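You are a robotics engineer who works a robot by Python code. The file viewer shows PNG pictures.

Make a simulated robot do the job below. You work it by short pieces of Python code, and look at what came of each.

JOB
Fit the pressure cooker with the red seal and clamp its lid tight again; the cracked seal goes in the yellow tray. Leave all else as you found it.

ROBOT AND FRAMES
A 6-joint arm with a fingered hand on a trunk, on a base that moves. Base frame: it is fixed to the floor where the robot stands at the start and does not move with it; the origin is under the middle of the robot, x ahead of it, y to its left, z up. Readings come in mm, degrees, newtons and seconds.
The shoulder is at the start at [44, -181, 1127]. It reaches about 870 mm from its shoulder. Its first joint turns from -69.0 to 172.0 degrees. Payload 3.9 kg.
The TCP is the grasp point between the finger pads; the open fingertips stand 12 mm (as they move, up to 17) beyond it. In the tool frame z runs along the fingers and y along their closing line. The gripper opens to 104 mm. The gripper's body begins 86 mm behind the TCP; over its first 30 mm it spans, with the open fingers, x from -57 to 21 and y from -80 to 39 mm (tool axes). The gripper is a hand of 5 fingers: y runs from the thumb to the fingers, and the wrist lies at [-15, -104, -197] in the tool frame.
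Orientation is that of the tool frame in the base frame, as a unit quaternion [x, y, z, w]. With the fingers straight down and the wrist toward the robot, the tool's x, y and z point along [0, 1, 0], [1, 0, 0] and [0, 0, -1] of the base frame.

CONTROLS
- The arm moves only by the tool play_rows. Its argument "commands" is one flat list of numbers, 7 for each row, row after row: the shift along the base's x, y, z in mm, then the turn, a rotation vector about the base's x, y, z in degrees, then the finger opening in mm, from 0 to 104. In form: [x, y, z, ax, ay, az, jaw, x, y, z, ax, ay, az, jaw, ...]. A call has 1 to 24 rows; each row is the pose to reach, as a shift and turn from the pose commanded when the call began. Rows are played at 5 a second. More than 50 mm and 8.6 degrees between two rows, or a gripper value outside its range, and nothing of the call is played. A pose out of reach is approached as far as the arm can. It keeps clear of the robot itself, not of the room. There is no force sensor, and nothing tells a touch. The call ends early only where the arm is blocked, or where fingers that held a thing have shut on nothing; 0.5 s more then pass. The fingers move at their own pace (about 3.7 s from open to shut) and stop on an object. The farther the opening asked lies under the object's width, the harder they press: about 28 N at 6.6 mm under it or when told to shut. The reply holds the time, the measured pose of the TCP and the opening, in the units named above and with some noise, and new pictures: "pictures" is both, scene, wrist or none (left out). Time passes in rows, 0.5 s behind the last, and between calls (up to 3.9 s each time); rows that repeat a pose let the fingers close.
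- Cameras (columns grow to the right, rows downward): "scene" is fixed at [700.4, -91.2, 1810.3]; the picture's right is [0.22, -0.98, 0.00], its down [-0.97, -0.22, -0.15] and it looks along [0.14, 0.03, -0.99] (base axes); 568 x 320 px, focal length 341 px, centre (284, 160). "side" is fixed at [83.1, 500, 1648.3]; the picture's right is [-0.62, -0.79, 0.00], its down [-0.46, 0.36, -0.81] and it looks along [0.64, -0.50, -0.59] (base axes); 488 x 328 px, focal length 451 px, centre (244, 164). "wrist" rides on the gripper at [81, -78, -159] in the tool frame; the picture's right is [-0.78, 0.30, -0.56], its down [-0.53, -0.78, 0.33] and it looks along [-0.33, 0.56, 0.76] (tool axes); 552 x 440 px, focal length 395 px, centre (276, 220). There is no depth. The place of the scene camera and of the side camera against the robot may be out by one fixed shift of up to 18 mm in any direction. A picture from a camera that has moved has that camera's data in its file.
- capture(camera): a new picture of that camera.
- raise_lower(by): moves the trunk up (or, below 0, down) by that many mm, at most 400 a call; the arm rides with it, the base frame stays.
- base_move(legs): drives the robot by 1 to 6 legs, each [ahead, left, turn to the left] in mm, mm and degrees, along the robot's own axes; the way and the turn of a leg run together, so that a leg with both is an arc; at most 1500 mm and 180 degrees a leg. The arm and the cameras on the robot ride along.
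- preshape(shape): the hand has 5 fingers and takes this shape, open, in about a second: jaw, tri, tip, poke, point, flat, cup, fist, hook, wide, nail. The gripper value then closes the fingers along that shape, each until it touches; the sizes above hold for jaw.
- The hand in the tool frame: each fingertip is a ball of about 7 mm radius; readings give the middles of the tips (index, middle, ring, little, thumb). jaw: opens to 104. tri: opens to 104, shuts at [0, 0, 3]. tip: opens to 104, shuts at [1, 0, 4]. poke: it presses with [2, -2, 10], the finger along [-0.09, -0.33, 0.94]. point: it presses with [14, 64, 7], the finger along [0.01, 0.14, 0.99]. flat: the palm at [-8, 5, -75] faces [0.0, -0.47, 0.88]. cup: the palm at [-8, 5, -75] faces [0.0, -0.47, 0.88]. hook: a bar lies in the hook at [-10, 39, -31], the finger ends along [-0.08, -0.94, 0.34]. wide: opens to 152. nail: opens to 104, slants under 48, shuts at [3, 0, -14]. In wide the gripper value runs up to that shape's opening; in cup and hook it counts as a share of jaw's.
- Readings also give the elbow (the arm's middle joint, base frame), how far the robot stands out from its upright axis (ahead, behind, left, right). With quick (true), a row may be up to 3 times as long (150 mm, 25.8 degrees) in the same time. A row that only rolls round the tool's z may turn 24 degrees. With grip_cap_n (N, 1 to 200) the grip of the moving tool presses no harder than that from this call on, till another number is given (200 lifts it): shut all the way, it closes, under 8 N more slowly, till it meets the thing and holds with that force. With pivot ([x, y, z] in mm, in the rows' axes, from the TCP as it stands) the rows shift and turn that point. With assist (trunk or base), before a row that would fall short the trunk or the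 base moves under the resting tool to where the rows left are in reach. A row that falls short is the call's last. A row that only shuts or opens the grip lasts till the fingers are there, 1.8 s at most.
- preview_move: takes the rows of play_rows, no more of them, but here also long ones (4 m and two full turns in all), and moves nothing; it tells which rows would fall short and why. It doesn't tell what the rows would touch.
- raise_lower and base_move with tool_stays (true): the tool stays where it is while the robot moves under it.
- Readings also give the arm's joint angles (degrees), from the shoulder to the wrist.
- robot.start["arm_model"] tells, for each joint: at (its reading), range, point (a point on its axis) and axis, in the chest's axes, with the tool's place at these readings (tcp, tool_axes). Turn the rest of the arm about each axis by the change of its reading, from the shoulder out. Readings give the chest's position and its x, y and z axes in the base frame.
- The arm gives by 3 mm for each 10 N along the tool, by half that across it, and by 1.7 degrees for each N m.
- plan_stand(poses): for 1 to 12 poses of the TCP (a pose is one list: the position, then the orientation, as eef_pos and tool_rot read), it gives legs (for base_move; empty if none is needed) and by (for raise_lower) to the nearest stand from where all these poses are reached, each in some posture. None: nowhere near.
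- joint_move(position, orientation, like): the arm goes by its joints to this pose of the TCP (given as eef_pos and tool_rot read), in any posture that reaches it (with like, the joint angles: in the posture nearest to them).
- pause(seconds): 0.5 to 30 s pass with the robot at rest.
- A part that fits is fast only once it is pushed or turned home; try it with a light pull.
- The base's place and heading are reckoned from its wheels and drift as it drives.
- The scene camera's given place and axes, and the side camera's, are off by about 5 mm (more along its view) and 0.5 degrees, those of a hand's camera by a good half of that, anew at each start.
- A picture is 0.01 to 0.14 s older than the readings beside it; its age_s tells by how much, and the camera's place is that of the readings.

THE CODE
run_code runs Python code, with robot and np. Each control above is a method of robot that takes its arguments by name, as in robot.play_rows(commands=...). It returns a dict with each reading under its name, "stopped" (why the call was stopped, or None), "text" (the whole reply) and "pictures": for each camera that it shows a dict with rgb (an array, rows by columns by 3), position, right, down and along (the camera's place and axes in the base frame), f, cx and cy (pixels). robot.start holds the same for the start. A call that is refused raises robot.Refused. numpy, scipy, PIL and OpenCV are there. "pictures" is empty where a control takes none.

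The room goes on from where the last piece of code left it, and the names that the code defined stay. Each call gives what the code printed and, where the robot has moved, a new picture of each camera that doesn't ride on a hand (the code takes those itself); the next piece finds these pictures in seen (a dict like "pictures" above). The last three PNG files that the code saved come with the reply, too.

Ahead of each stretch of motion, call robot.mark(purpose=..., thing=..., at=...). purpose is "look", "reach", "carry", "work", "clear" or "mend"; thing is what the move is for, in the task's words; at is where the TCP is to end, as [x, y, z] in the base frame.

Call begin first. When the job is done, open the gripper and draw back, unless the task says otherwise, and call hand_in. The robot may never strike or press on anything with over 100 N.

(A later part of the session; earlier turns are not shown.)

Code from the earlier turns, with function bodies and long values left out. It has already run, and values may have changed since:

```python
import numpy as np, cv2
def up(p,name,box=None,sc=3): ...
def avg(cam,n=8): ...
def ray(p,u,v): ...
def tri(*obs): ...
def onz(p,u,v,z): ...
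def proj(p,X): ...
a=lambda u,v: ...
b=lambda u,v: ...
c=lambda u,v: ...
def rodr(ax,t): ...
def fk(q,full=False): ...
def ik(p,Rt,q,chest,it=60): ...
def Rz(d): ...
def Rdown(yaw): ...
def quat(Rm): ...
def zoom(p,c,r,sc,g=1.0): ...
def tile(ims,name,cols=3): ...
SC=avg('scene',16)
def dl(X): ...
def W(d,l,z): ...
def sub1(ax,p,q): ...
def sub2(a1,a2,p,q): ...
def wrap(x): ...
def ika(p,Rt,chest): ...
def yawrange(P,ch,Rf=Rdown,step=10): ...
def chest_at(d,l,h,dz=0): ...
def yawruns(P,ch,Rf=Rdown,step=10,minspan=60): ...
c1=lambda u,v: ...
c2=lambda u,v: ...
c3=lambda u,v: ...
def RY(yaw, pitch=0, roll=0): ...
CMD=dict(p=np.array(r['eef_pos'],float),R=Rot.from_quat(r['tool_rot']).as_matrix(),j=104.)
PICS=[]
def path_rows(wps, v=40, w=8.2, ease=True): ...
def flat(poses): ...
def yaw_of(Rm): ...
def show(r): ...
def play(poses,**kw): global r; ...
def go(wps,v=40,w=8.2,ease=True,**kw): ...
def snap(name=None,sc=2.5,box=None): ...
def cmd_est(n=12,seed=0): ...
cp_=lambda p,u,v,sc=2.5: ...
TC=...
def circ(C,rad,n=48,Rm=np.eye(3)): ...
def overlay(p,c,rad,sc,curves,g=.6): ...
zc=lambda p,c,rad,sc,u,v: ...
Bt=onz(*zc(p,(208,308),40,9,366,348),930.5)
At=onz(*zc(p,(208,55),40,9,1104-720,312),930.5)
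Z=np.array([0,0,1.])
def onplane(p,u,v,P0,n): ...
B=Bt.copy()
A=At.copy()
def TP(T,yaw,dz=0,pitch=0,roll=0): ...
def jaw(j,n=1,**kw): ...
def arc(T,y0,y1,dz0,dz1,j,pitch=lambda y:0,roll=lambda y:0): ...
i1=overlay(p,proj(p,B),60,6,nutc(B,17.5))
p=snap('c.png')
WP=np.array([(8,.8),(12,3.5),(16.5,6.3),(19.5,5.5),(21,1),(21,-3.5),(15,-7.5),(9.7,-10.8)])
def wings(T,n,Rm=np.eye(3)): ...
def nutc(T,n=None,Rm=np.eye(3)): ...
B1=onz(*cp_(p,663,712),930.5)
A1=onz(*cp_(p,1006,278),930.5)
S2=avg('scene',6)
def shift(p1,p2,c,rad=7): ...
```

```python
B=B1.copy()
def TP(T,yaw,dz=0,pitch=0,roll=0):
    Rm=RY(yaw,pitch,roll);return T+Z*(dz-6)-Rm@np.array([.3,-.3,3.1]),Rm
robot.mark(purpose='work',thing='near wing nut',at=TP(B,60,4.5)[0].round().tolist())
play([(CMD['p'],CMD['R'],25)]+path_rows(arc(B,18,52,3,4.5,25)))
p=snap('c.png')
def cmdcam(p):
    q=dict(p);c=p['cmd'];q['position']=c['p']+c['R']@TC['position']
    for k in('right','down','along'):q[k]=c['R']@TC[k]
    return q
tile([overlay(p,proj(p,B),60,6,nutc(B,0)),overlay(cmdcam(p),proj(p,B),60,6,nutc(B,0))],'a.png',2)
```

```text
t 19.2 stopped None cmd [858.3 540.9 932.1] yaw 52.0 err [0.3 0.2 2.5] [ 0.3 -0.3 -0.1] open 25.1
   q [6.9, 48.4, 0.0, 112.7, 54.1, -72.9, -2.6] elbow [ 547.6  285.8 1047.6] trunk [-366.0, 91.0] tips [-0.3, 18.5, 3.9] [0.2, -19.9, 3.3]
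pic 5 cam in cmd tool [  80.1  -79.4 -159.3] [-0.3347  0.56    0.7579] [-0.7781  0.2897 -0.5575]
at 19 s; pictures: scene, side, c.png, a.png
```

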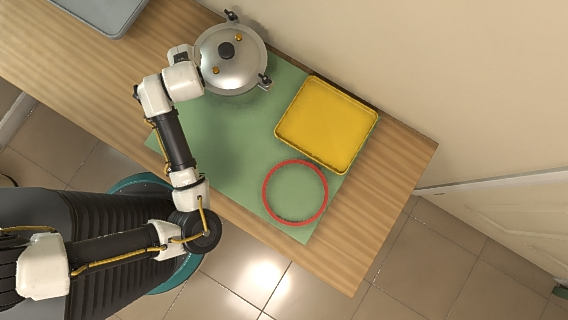

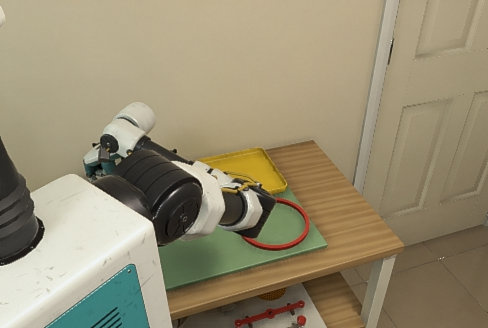

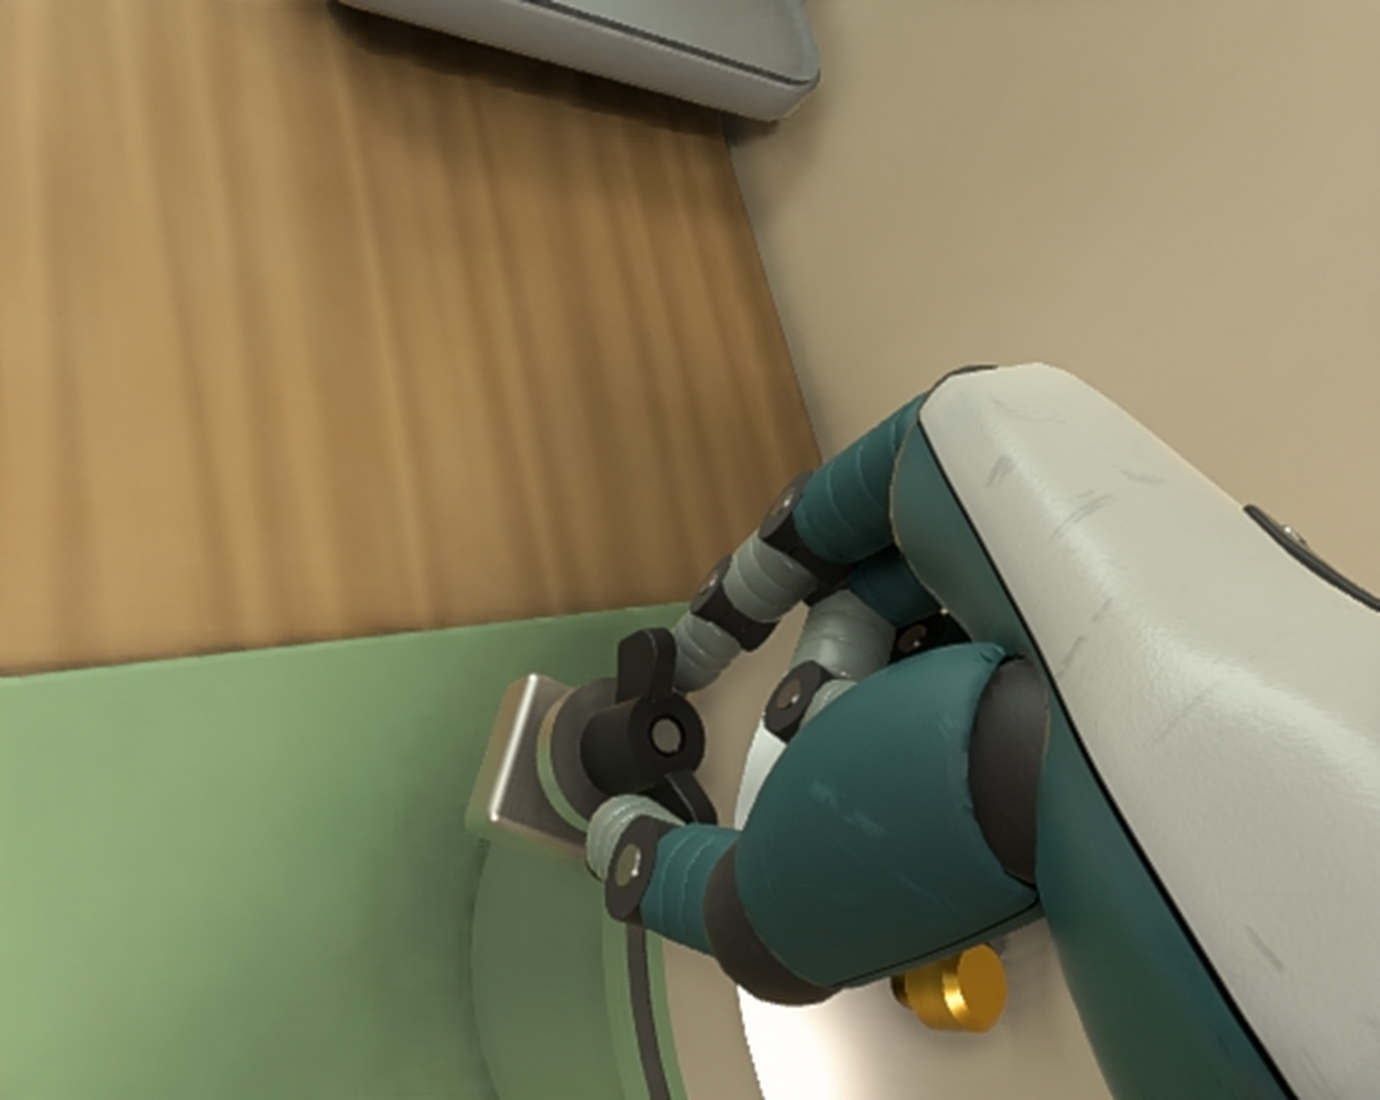

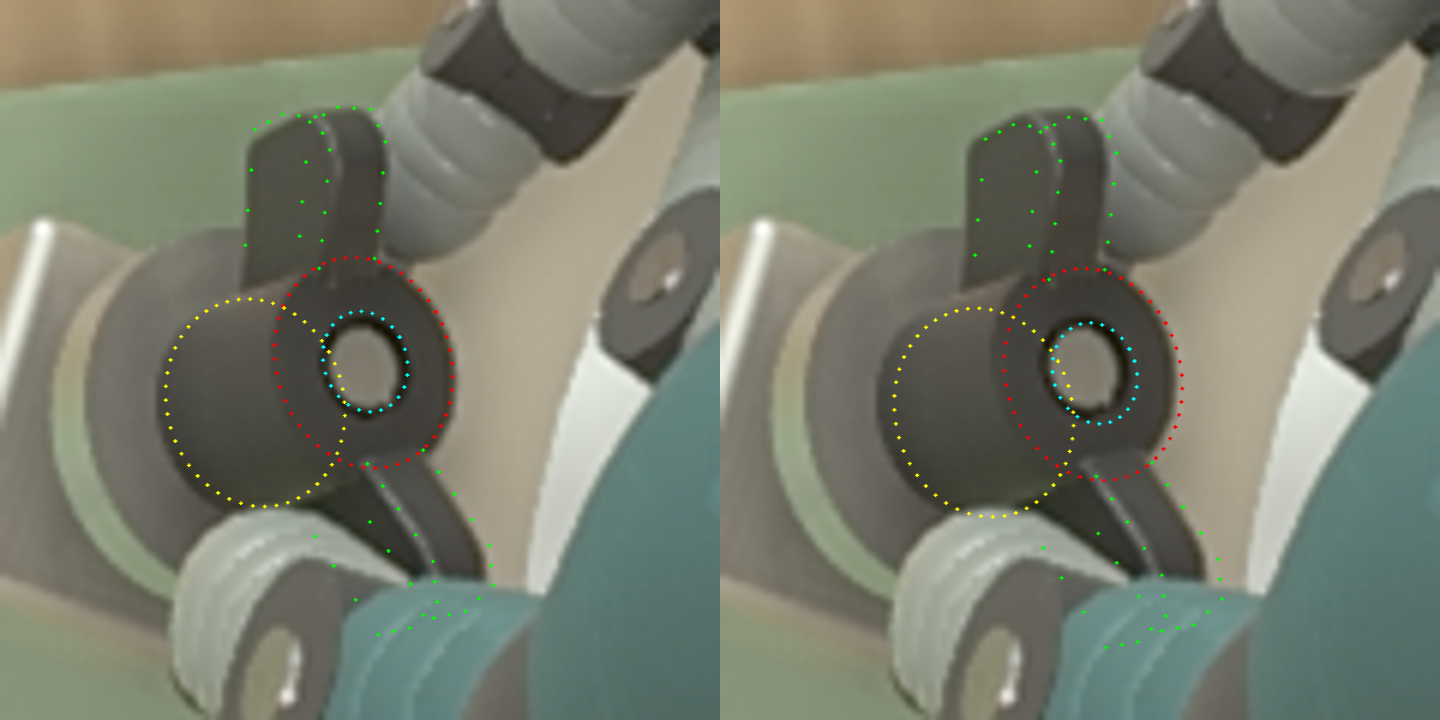

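```python
def about(pose,pt,deg,j):
    p0,R0=pose;c=p0+R0@np.array(pt);Rm=Rz(deg)@R0;return (c-Rm@np.array(pt),Rm,j)
P66=TP(B,66,3.5)
go([(*TP(B,58,3.5),25),(*P66,25),about(P66,[0,18.5,3.9],7,25),about(P66,[0,18.5,3.9],14,25)],w=6)
p=snap('c.png')
tile([overlay(p,proj(p,B),60,8,nutc(B,0))],'a.png',1)
```

```text
t 20.9 stopped None cmd [862.6 539.7 931.1] yaw 80.0 err [-1.1 -0.6  1.1] [ 0.5  0.1 -0.5] open 26.2
   q [16.7, 47.7, 0.0, 100.6, 73.7, -82.7, -36.5] elbow [ 580.1  307.2 1055.3] trunk [-366.0, 91.0] tips [0.2, 21.2, 3.9] [6.6, -20.9, 3.0]
pic 6 cam in cmd tool [  81.8  -79.2 -159.3] [-0.3326  0.5585  0.7599] [-0.7831  0.2854 -0.5525]
at 21 s; pictures: scene, side, c.png, a.png
```

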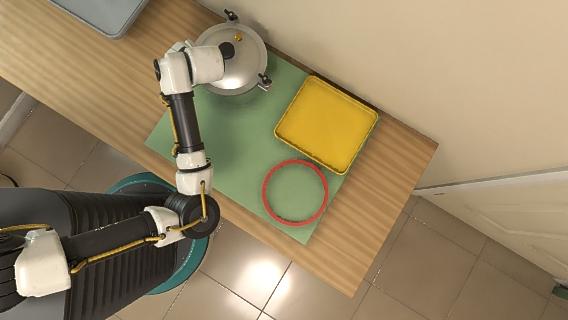

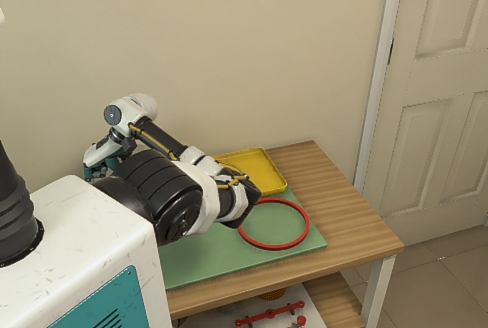

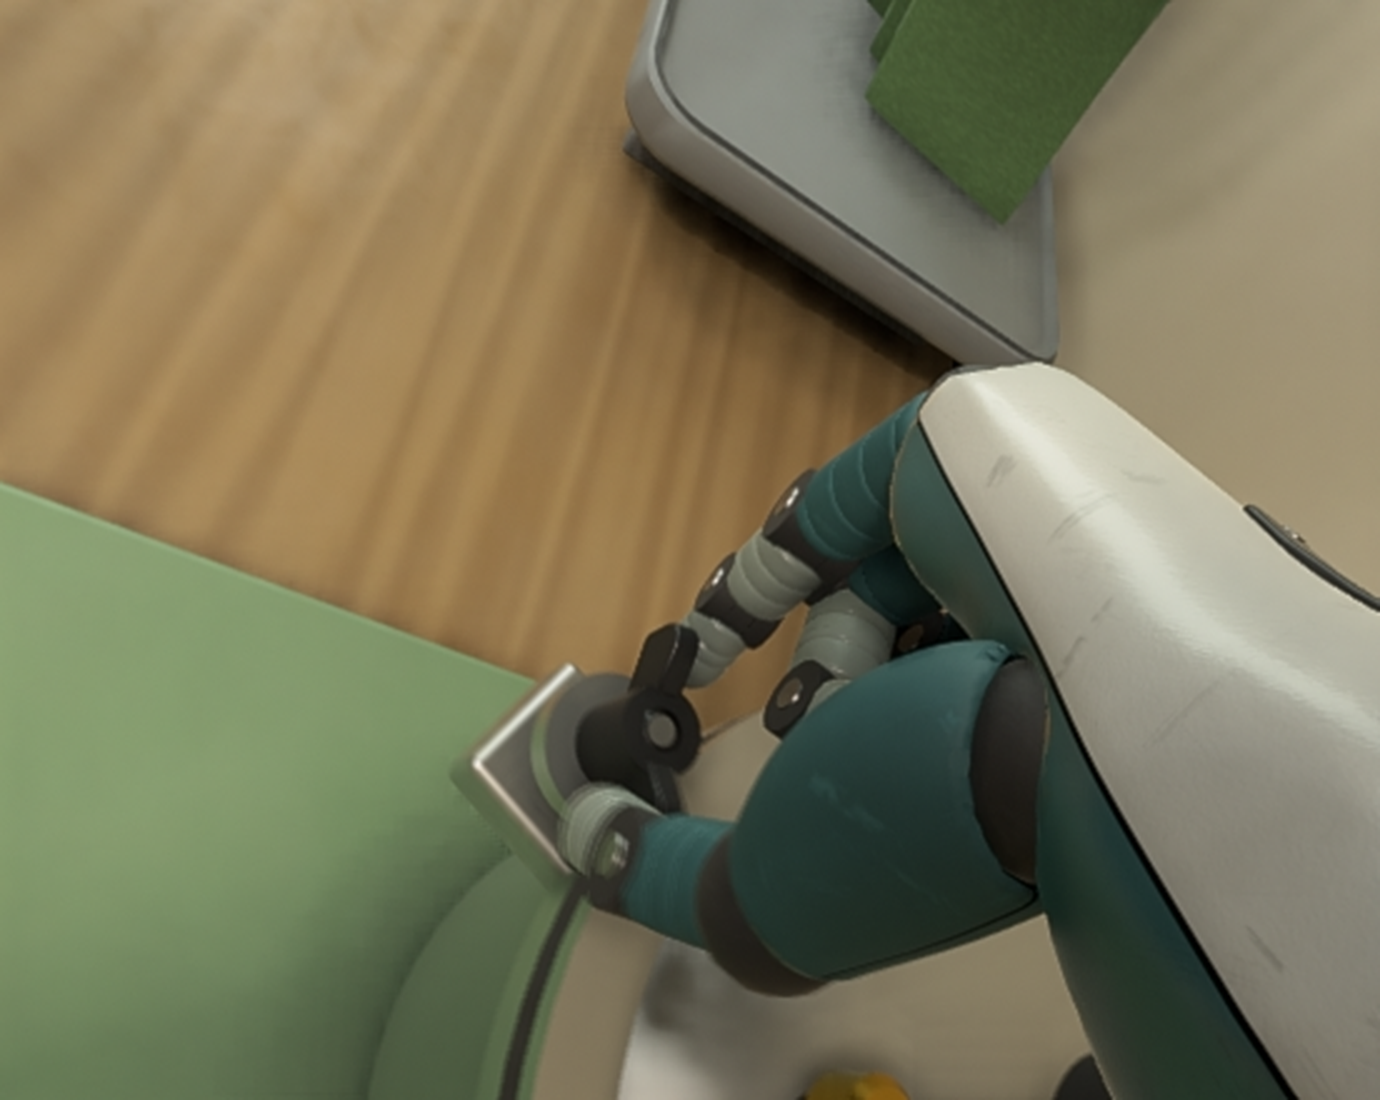

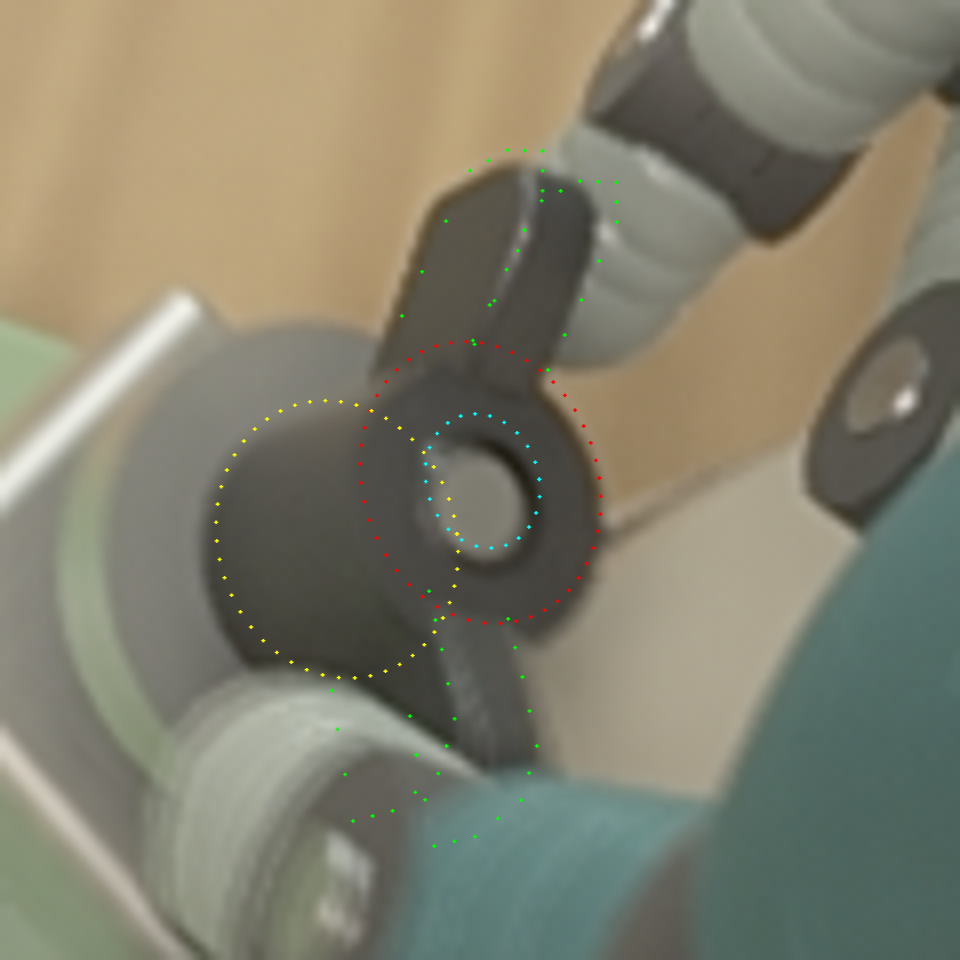

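```python
ps=[robot.capture(camera='wrist')['pictures']['wrist'] for _ in range(2)]
p=snap()
tile([overlay(q,proj(p,B),70,5,nutc(B,0)) for q in(ps[0],p)],'a.png',2)
S3=avg('scene',4)
tile([zoom(S2,(245,55),45,8),zoom(S3,(245,55),45,8)],'b.png',2)
```

```text
pic 7 cam in cmd tool [  79.9  -80.4 -158.6] [-0.3308  0.5618  0.7583] [-0.7803  0.2891 -0.5546]
at 22 s; pictures: a.png, b.png
```

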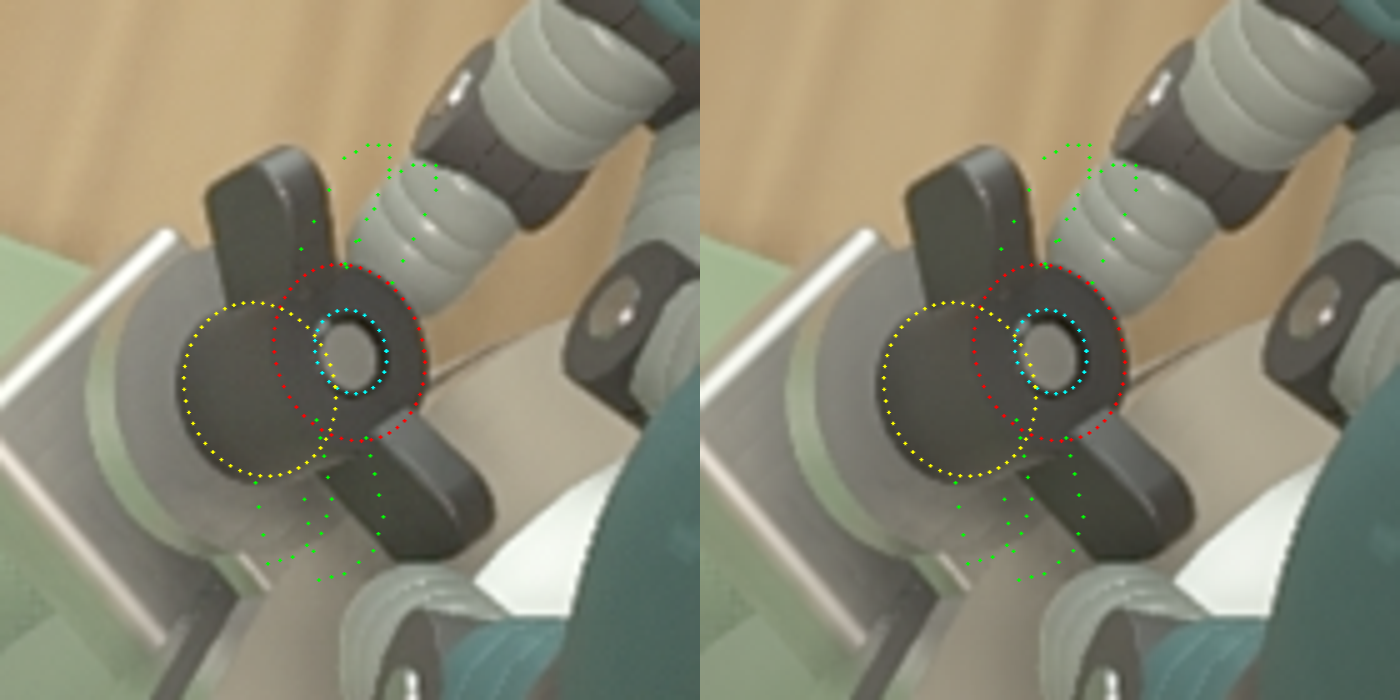

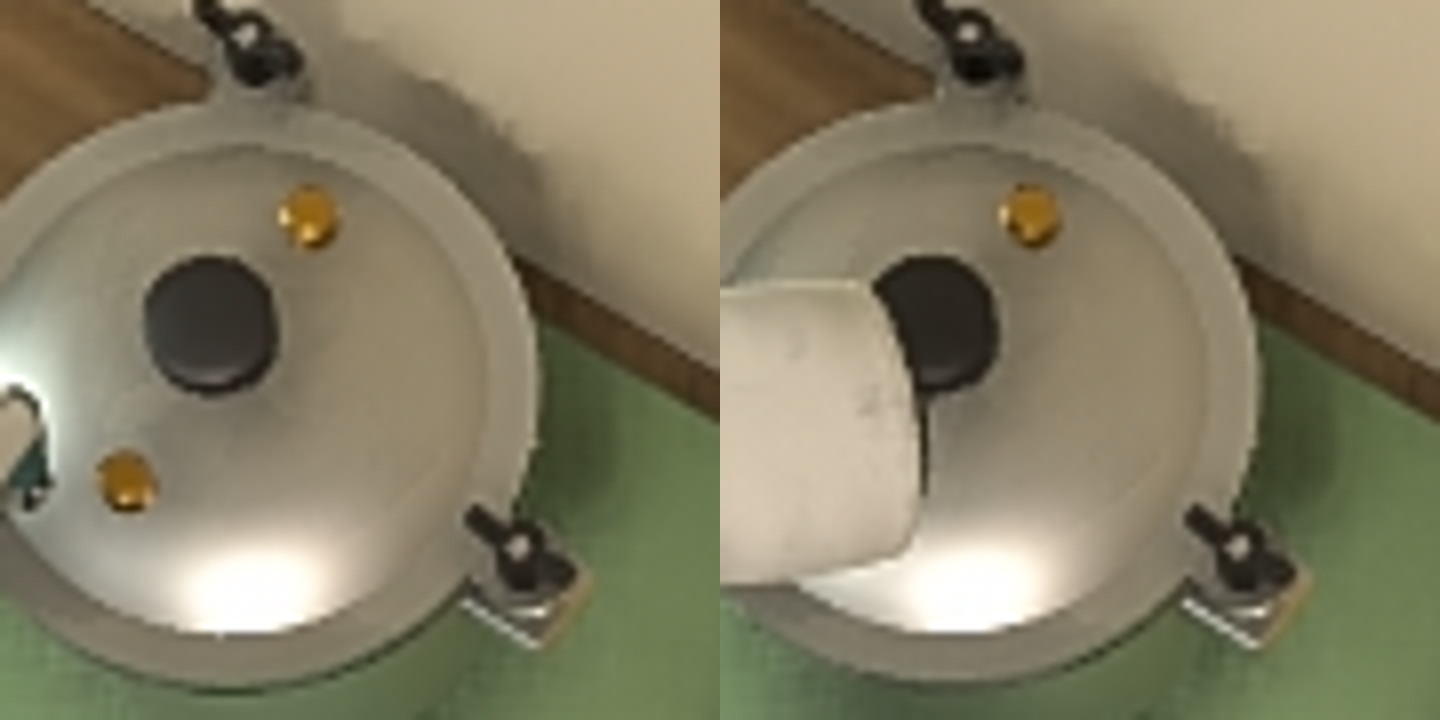

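```python
def goq(wps,**kw):
    return play(path_rows(wps,v=40,w=17),quick=True,**kw)
robot.mark(purpose='work',thing='near wing nut',at=TP(B,120,1)[0].round().tolist())
goq([(*TP(B,72,3.5),28)]+arc(B,72,-8,3.5,0,28))
p=snap();i1=overlay(p,proj(p,B),60,6,nutc(B,33))
play([(CMD['p'],CMD['R'],12)]+path_rows(arc(B,-8,118,0,1,12)))
p=snap('c.png')
tile([i1,overlay(p,proj(p,B),60,6,nutc(B,159))],'a.png',2)
```

```text
t 23.8 stopped None cmd [858.2 540.5 927.6] yaw -8.0 err [ 0.1 -1.1 -0.2] [ 0.  -0.3 -0.2] open 26.2
   q [13.6, 18.1, 0.0, 111.9, -5.6, -95.0, 38.3] elbow [511.5 435.5 962.5] trunk [-366.0, 91.0] tips [0.2, 21.2, 3.9] [-0.2, -21.3, 2.2]
pic 8 cam in cmd tool [  81.1  -79.8 -157.6] [-0.3361  0.5579  0.7589] [-0.7776  0.2904 -0.5577]
t 28.4 stopped None cmd [858.  541.2 928.6] yaw 118.0 err [ 0.8  0.7 -0.5] [ 0.7  0.2 -0.2] open 16.5
   q [32.8, 38.0, 0.0, 82.5, 76.2, -110.9, -75.1] elbow [ 619.   379.9 1054.2] trunk [-366.0, 91.0] tips [3.9, 13.5, 4.4] [-1.1, -13.8, 2.7]
pic 9 cam in cmd tool [  80.6  -80.5 -158.4] [-0.3335  0.5633  0.7559] [-0.7773  0.2894 -0.5586]
at 28 s; pictures: scene, side, c.png, a.png
```

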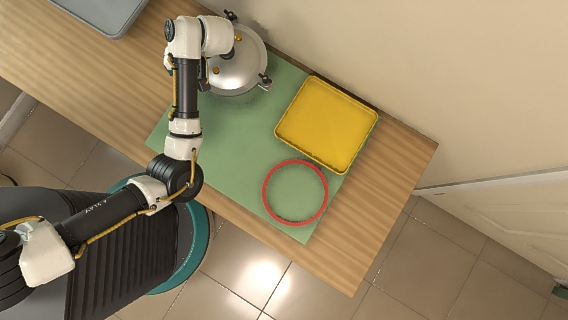

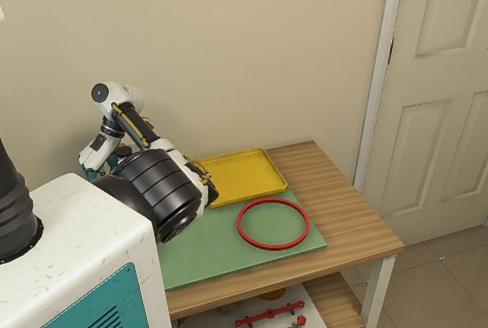

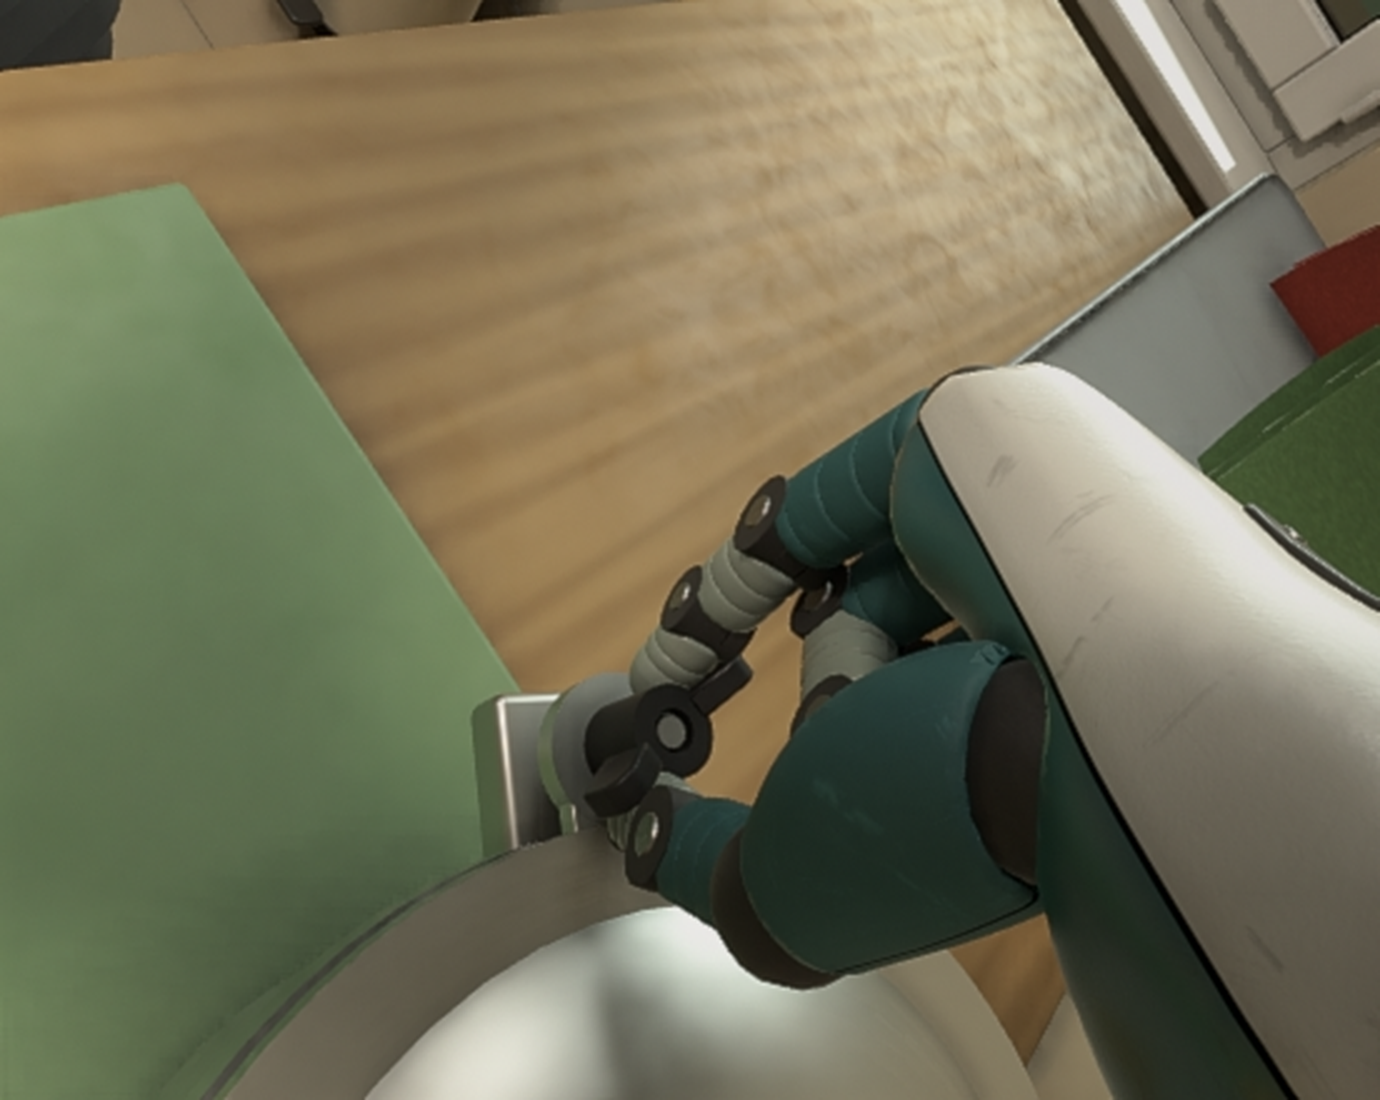

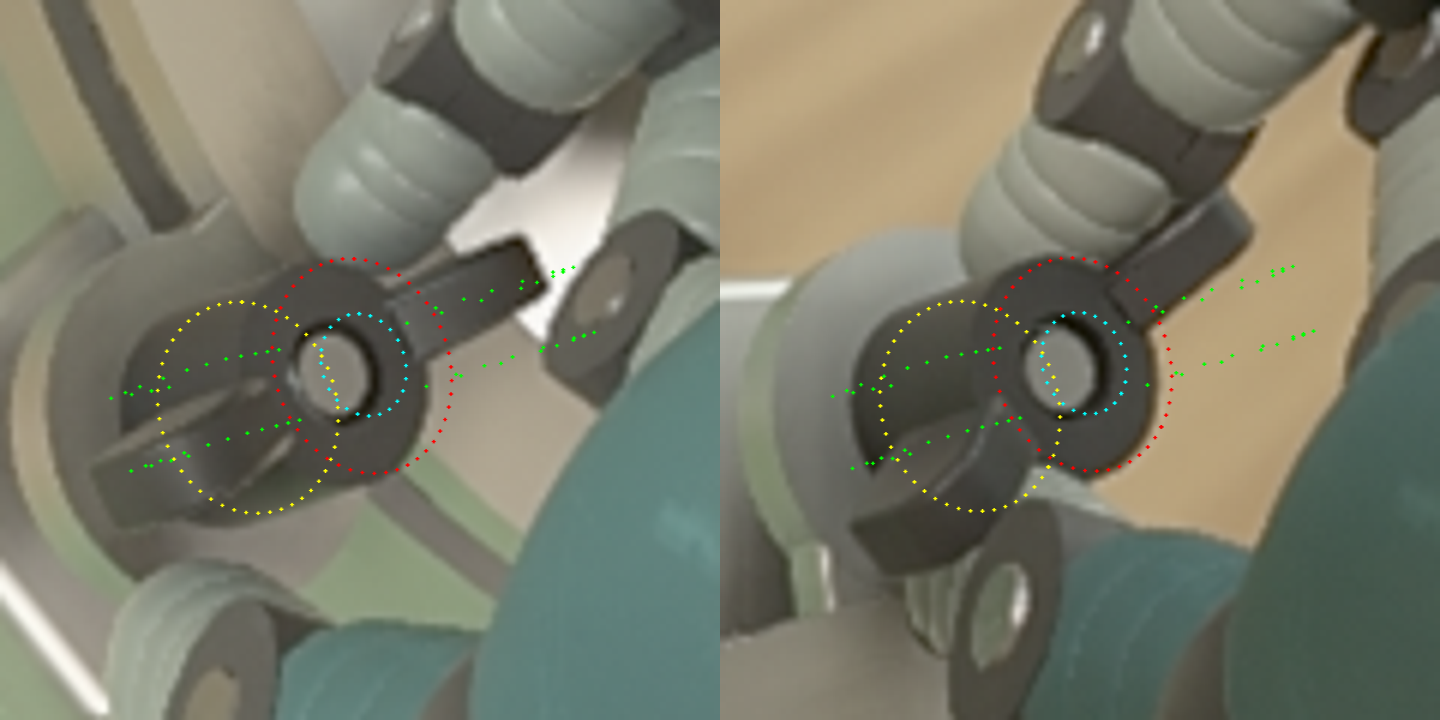

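```python
from scipy import ndimage as ndi
def gray(p):return np.asarray(p['rgb'],float)@[.3,.59,.11]
def blob(p,uv,rad=9):
    g=gray(p);u,v=int(round(uv[0])),int(round(uv[1]));k=6
    sub=cv2.resize(g[v-rad-4:v+rad+5,u-rad-4:u+rad+5],None,fx=k,fy=k,interpolation=cv2.INTER_CUBIC);c=sub.shape[0]//2
    hi=np.median(sub[c-8:c+8,c-8:c+8]);lo=np.percentile(sub,35)
    lab,_=ndi.label(sub>(hi+lo)/2);m=lab==lab[c,c];y,x=ndi.center_of_mass(m)
    return np.array([u-rad-4+(x+.5)/k-.5,v-rad-4+(y+.5)/k-.5]),m.sum()/k/k
obsB={}
for i,uv in {4:(663,712),5:(665,735),6:(661,731),9:(671,731)}.items():
    obsB[i]=blob(PICS[i],np.array(uv)/2.5-.5)
c=np.round(proj(PICS[8],B));obsB[8]=blob(PICS[8],zc(0,c,60,6,333,373)[1:])
c=np.round(proj(PICS[7],B));obsB[7]=blob(PICS[7],zc(0,c,70,5,348,356)[1:])
print(obsB)
for nm,f in(('rep',lambda p:p),('cmd',cmdcam)):
    X,e=tri(*[(f(PICS[i]),*o[0]) for i,o in obsB.items() if i not in(4,6)]);print(nm,dl(X),e)
    for i,o in sorted(obsB.items()):print(i,round(yaw_of(PICS[i]['cmd']['R'])),dl(onz(f(PICS[i]),*o[0],X[2])))
S4=avg('scene',4)
tile([zoom(S2,(265,75),20,12),zoom(S3,(265,75),20,12),zoom(S4,(265,75),20,12)],'b.png',3)
tile([zoom(PICS[i],tuple(np.round(obsB[i][0]).astype(int)),22,12,.5) for i in(5,8,9)],'a.png',3)
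```

```text
{4: (array([264.23707675, 284.15945872]), np.float64(117.8611111111111)), 5: (array([266.14251022, 293.91351397]), np.float64(108.66666666666667)), 6: (array([263.68940803, 291.21912289]), np.float64(119.5)), 9: (array([268.14704181, 292.18860519]), np.float64(112.05555555555556)), 8: (array([269.59592575, 290.93095348]), np.float64(120.22222222222223)), 7: (array([261.89684983, 286.56268751]), np.float64(117.27777777777777))}
rep [858.3 541.  927.5] [1.2, 0.8, 1.2, 0.8]
4 18 [859.7 540.1 927.5]
5 52 [859.7 540.5 927.5]
6 80 [859.2 540.5 927.5]
7 80 [859.2 541.5 927.5]
8 -8 [857.3 541.9 927.5]
9 118 [857.7 540.5 927.5]
cmd [858.1 541.8 928.6] [0.3, 1.6, 0.9, 0.8]
4 18 [858.4 543.9 928.6]
5 52 [858.3 541.6 928.6]
6 80 [860.  540.7 928.6]
7 80 [858.6 542.7 928.6]
8 -8 [859.  541.9 928.6]
9 118 [856.6 540.7 928.6]
at 28 s; pictures: b.png, a.png
```

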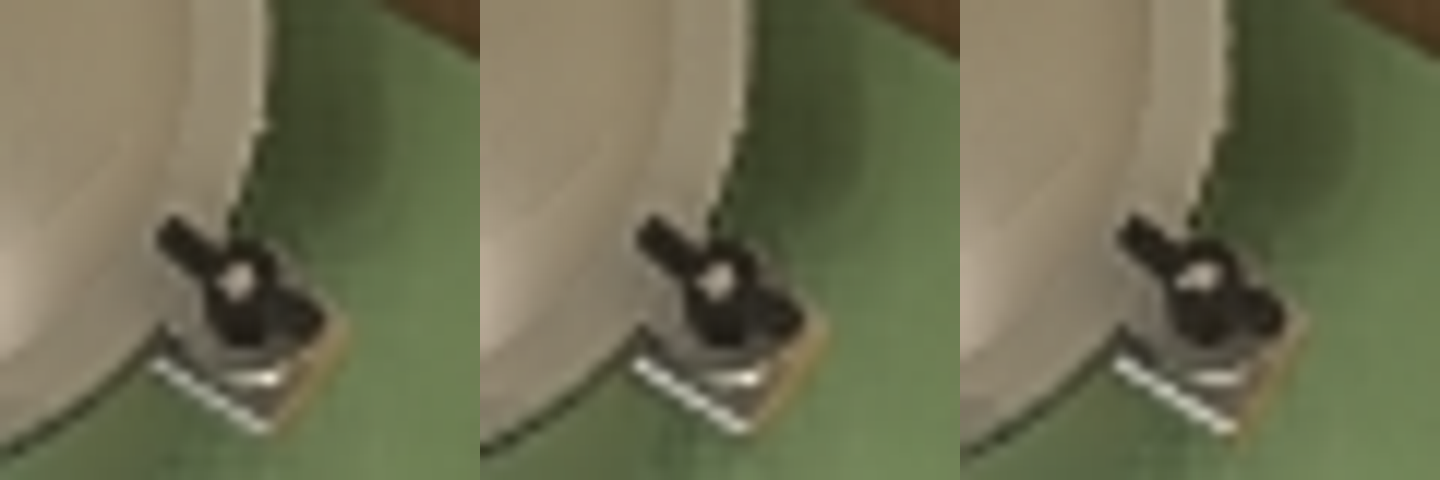

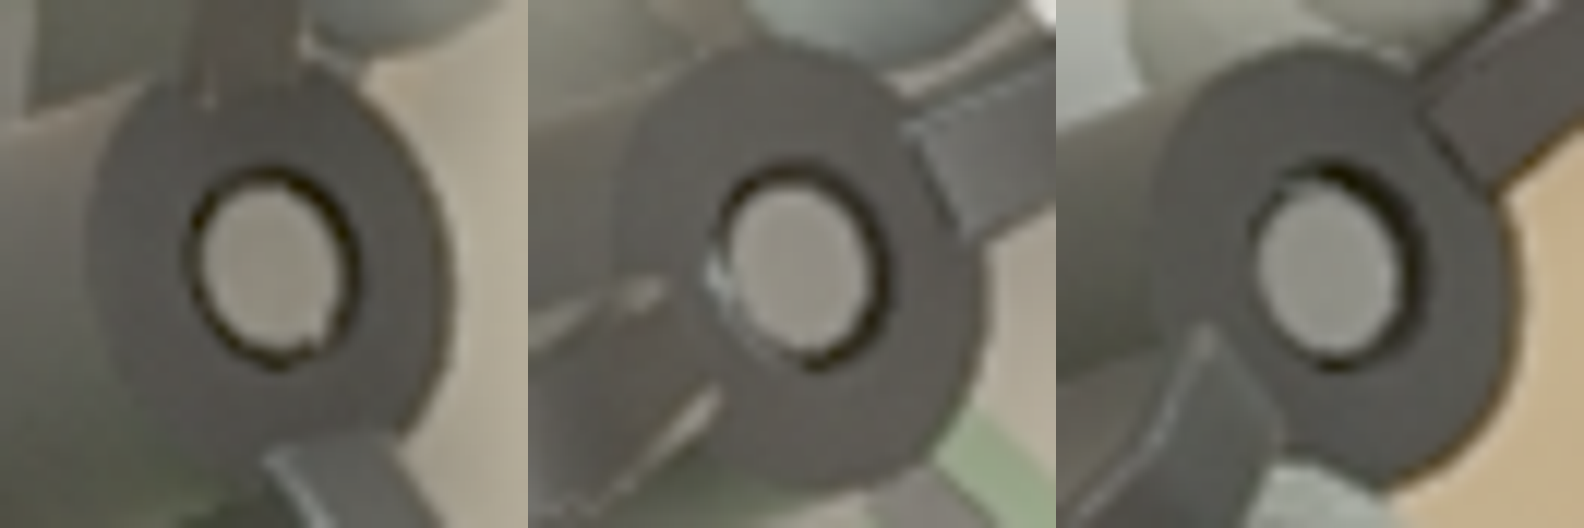

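```python
B=W(858,541,928)
def regrip(T,y0,y1,dz0,dz1,j=26,pitch=lambda y:0,roll=lambda y:0,top=23):
    sg=np.sign(y1-y0);f=lambda y,dz:(*TP(T,y,dz,pitch(y),roll(y)),j)
    ya=y1-sg*min(25,abs(y1-y0)/4)
    wps=[f(y0,top-4)+(14,),f(y0+sg*8,top)]+arc(T,y0+sg*8,ya,top,top,j,pitch,roll)+[f(y1-sg*4,top-8)+(14,),f(y1,dz1)+(12,)]
    return play([(CMD['p'],CMD['R'],j)]+path_rows(wps,v=40,w=20),quick=True)
def stroke(T,y0,y1,dz0,dz1,pull=0,j=12,pitch=lambda y:0,roll=lambda y:0,w=14):
    wps=arc(T,y0,y1,dz0,dz1,j,pitch,roll)
    for k in(1,2,3):wps[-k]=(wps[-k][0]+Z*pull*(4-k)/3,)+wps[-k][1:]
    return play([(CMD['p'],CMD['R'],j)]+path_rows(wps,w=w),quick=w>8.3)
regrip(B,118,-33,3,1)
p=snap();i1=overlay(p,proj(p,B),60,6,nutc(B,180))
stroke(B,-33,118,1,1.6,2.5)
p=snap('c.png')
tile([i1,overlay(p,proj(p,B),60,6,nutc(B,331))],'a.png',2)
```

```text
t 31.6 stopped None cmd [858.1 540.6 926.1] yaw -33.0 err [ 0.2  1.8 -0.2] [-0.1 -0.1 -0.2] open 26.2
   q [19.7, 9.8, 0.0, 103.2, -23.8, -102.3, 53.6] elbow [517.5 491.2 964.4] trunk [-366.0, 91.0] tips [-0.3, 19.7, 3.2] [0.1, -21.4, 3.3]
pic 10 cam in cmd tool [  81.   -77.6 -159.7] [-0.3347  0.5555  0.7612] [-0.7774  0.2938 -0.5562]
t 35.2 stopped None cmd [858.1 541.4 929.2] yaw 118.0 err [-0.1 -0.8 -1.7] [ 0.3  0.1 -0.3] open 15.0
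   q [32.7, 37.8, 0.0, 82.7, 75.6, -110.9, -74.9] elbow [ 619.7  384.3 1055.1] trunk [-366.0, 91.0] tips [0.2, 13.2, 4.1] [1.2, -13.9, 2.3]
pic 11 cam in cmd tool [  82.6  -79.5 -157.3] [-0.3351  0.5577  0.7595] [-0.7787  0.2898 -0.5564]
at 35 s; pictures: scene, side, c.png, a.png
```

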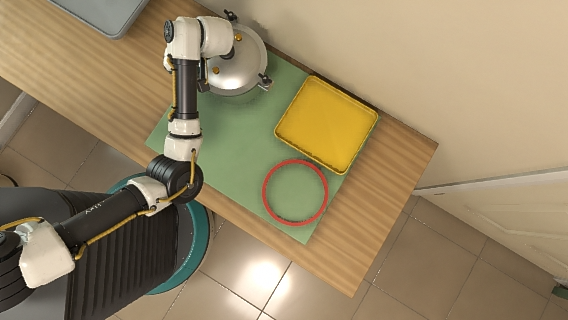

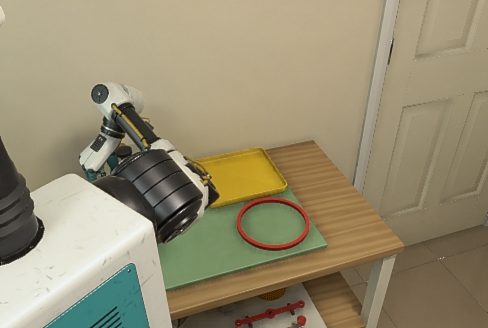

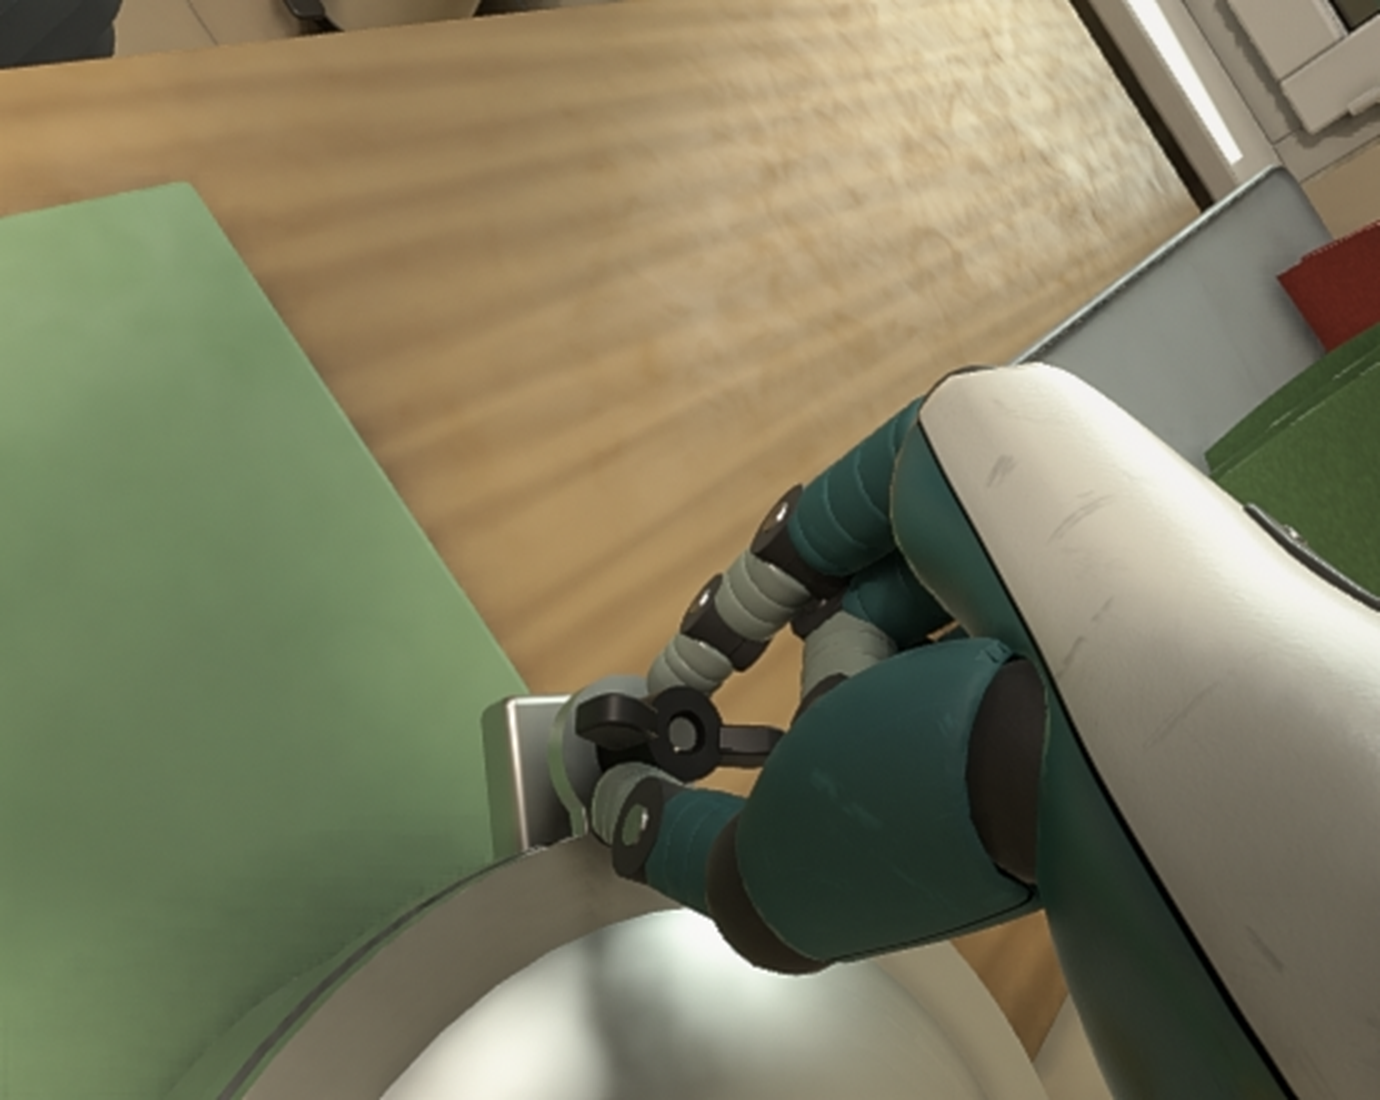

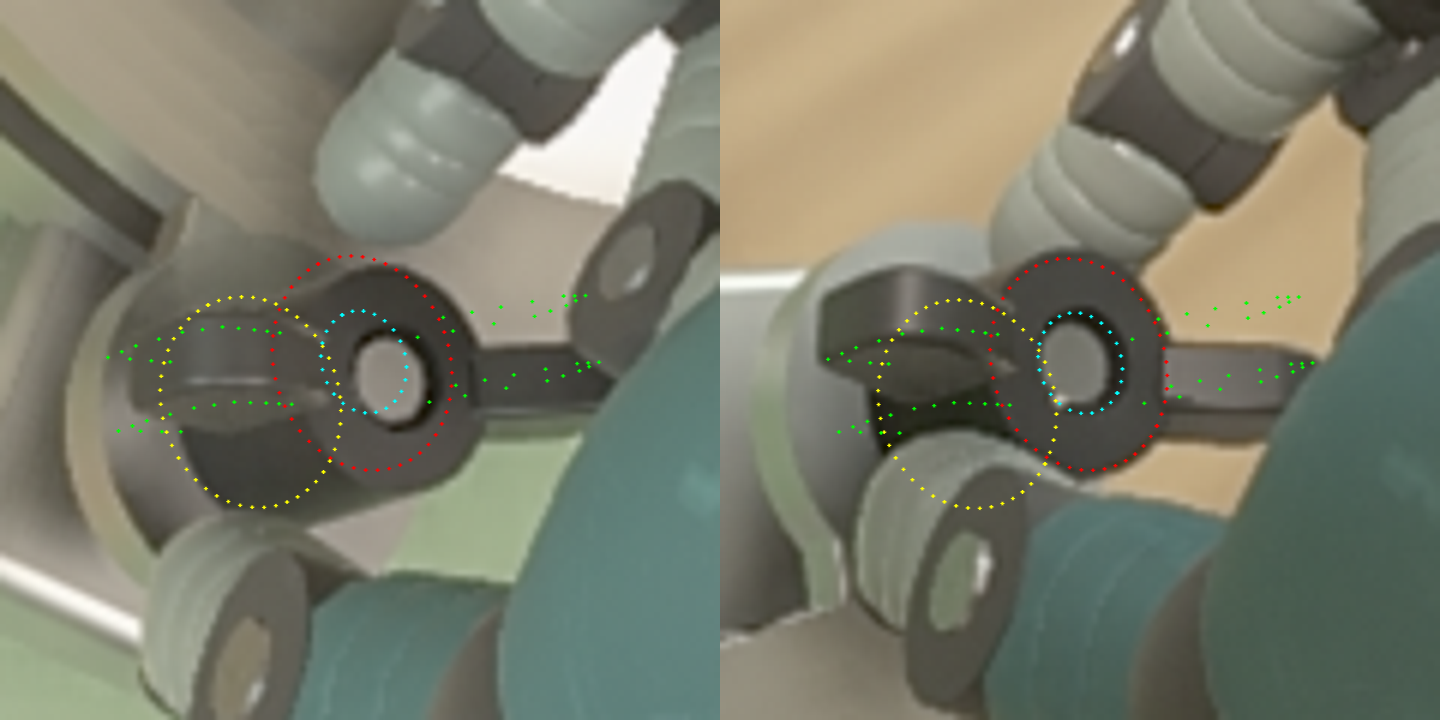

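```python
play([(*TP(B,118,1.6),12)]) if False else None
regrip(B,118,-33,3,1.3)
p=snap();i1=overlay(cmdcam(p),proj(p,B),60,6,nutc(B+Z,312))
S5=avg('scene',4)
stroke(B,-33,118,1.3,1.9,1.5)
p=snap('c.png')
tile([i1,overlay(cmdcam(p),proj(p,B),60,6,nutc(B+Z*1.6,455))],'a.png',2)
tile([zoom(q,(250,48),45,5) for q in(SC,S4,S5)],'b.png',3)
```

```text
t 38.7 stopped None cmd [858.1 540.6 926.4] yaw -33.0 err [ 0.1  2.3 -0.4] [-0.  -0.3 -0.2] open 27.2
   q [19.7, 9.5, 0.0, 103.2, -24.1, -102.2, 53.8] elbow [514.2 494.6 960.5] trunk [-366.0, 91.0] tips [0.1, 19.4, 3.6] [0.4, -20.4, 2.9]
pic 12 cam in cmd tool [  80.6  -79.1 -157.6] [-0.3329  0.5559  0.7617] [-0.7799  0.2917 -0.5538]
t 42.5 stopped None cmd [858.1 541.4 928.5] yaw 118.0 err [ 0.7 -1.2 -0.5] [ 0.6  0.3 -0.3] open 13.6
   q [33.0, 37.7, 0.0, 82.0, 75.7, -110.9, -75.4] elbow [ 619.1  380.5 1056.5] trunk [-366.0, 91.0] tips [1.0, 12.9, 3.6] [1.0, -12.7, 2.7]
pic 13 cam in cmd tool [  81.   -80.5 -156.8] [-0.3358  0.5632  0.755 ] [-0.7785  0.2851 -0.559 ]
at 43 s; pictures: scene, side, c.png, a.png, b.png
```

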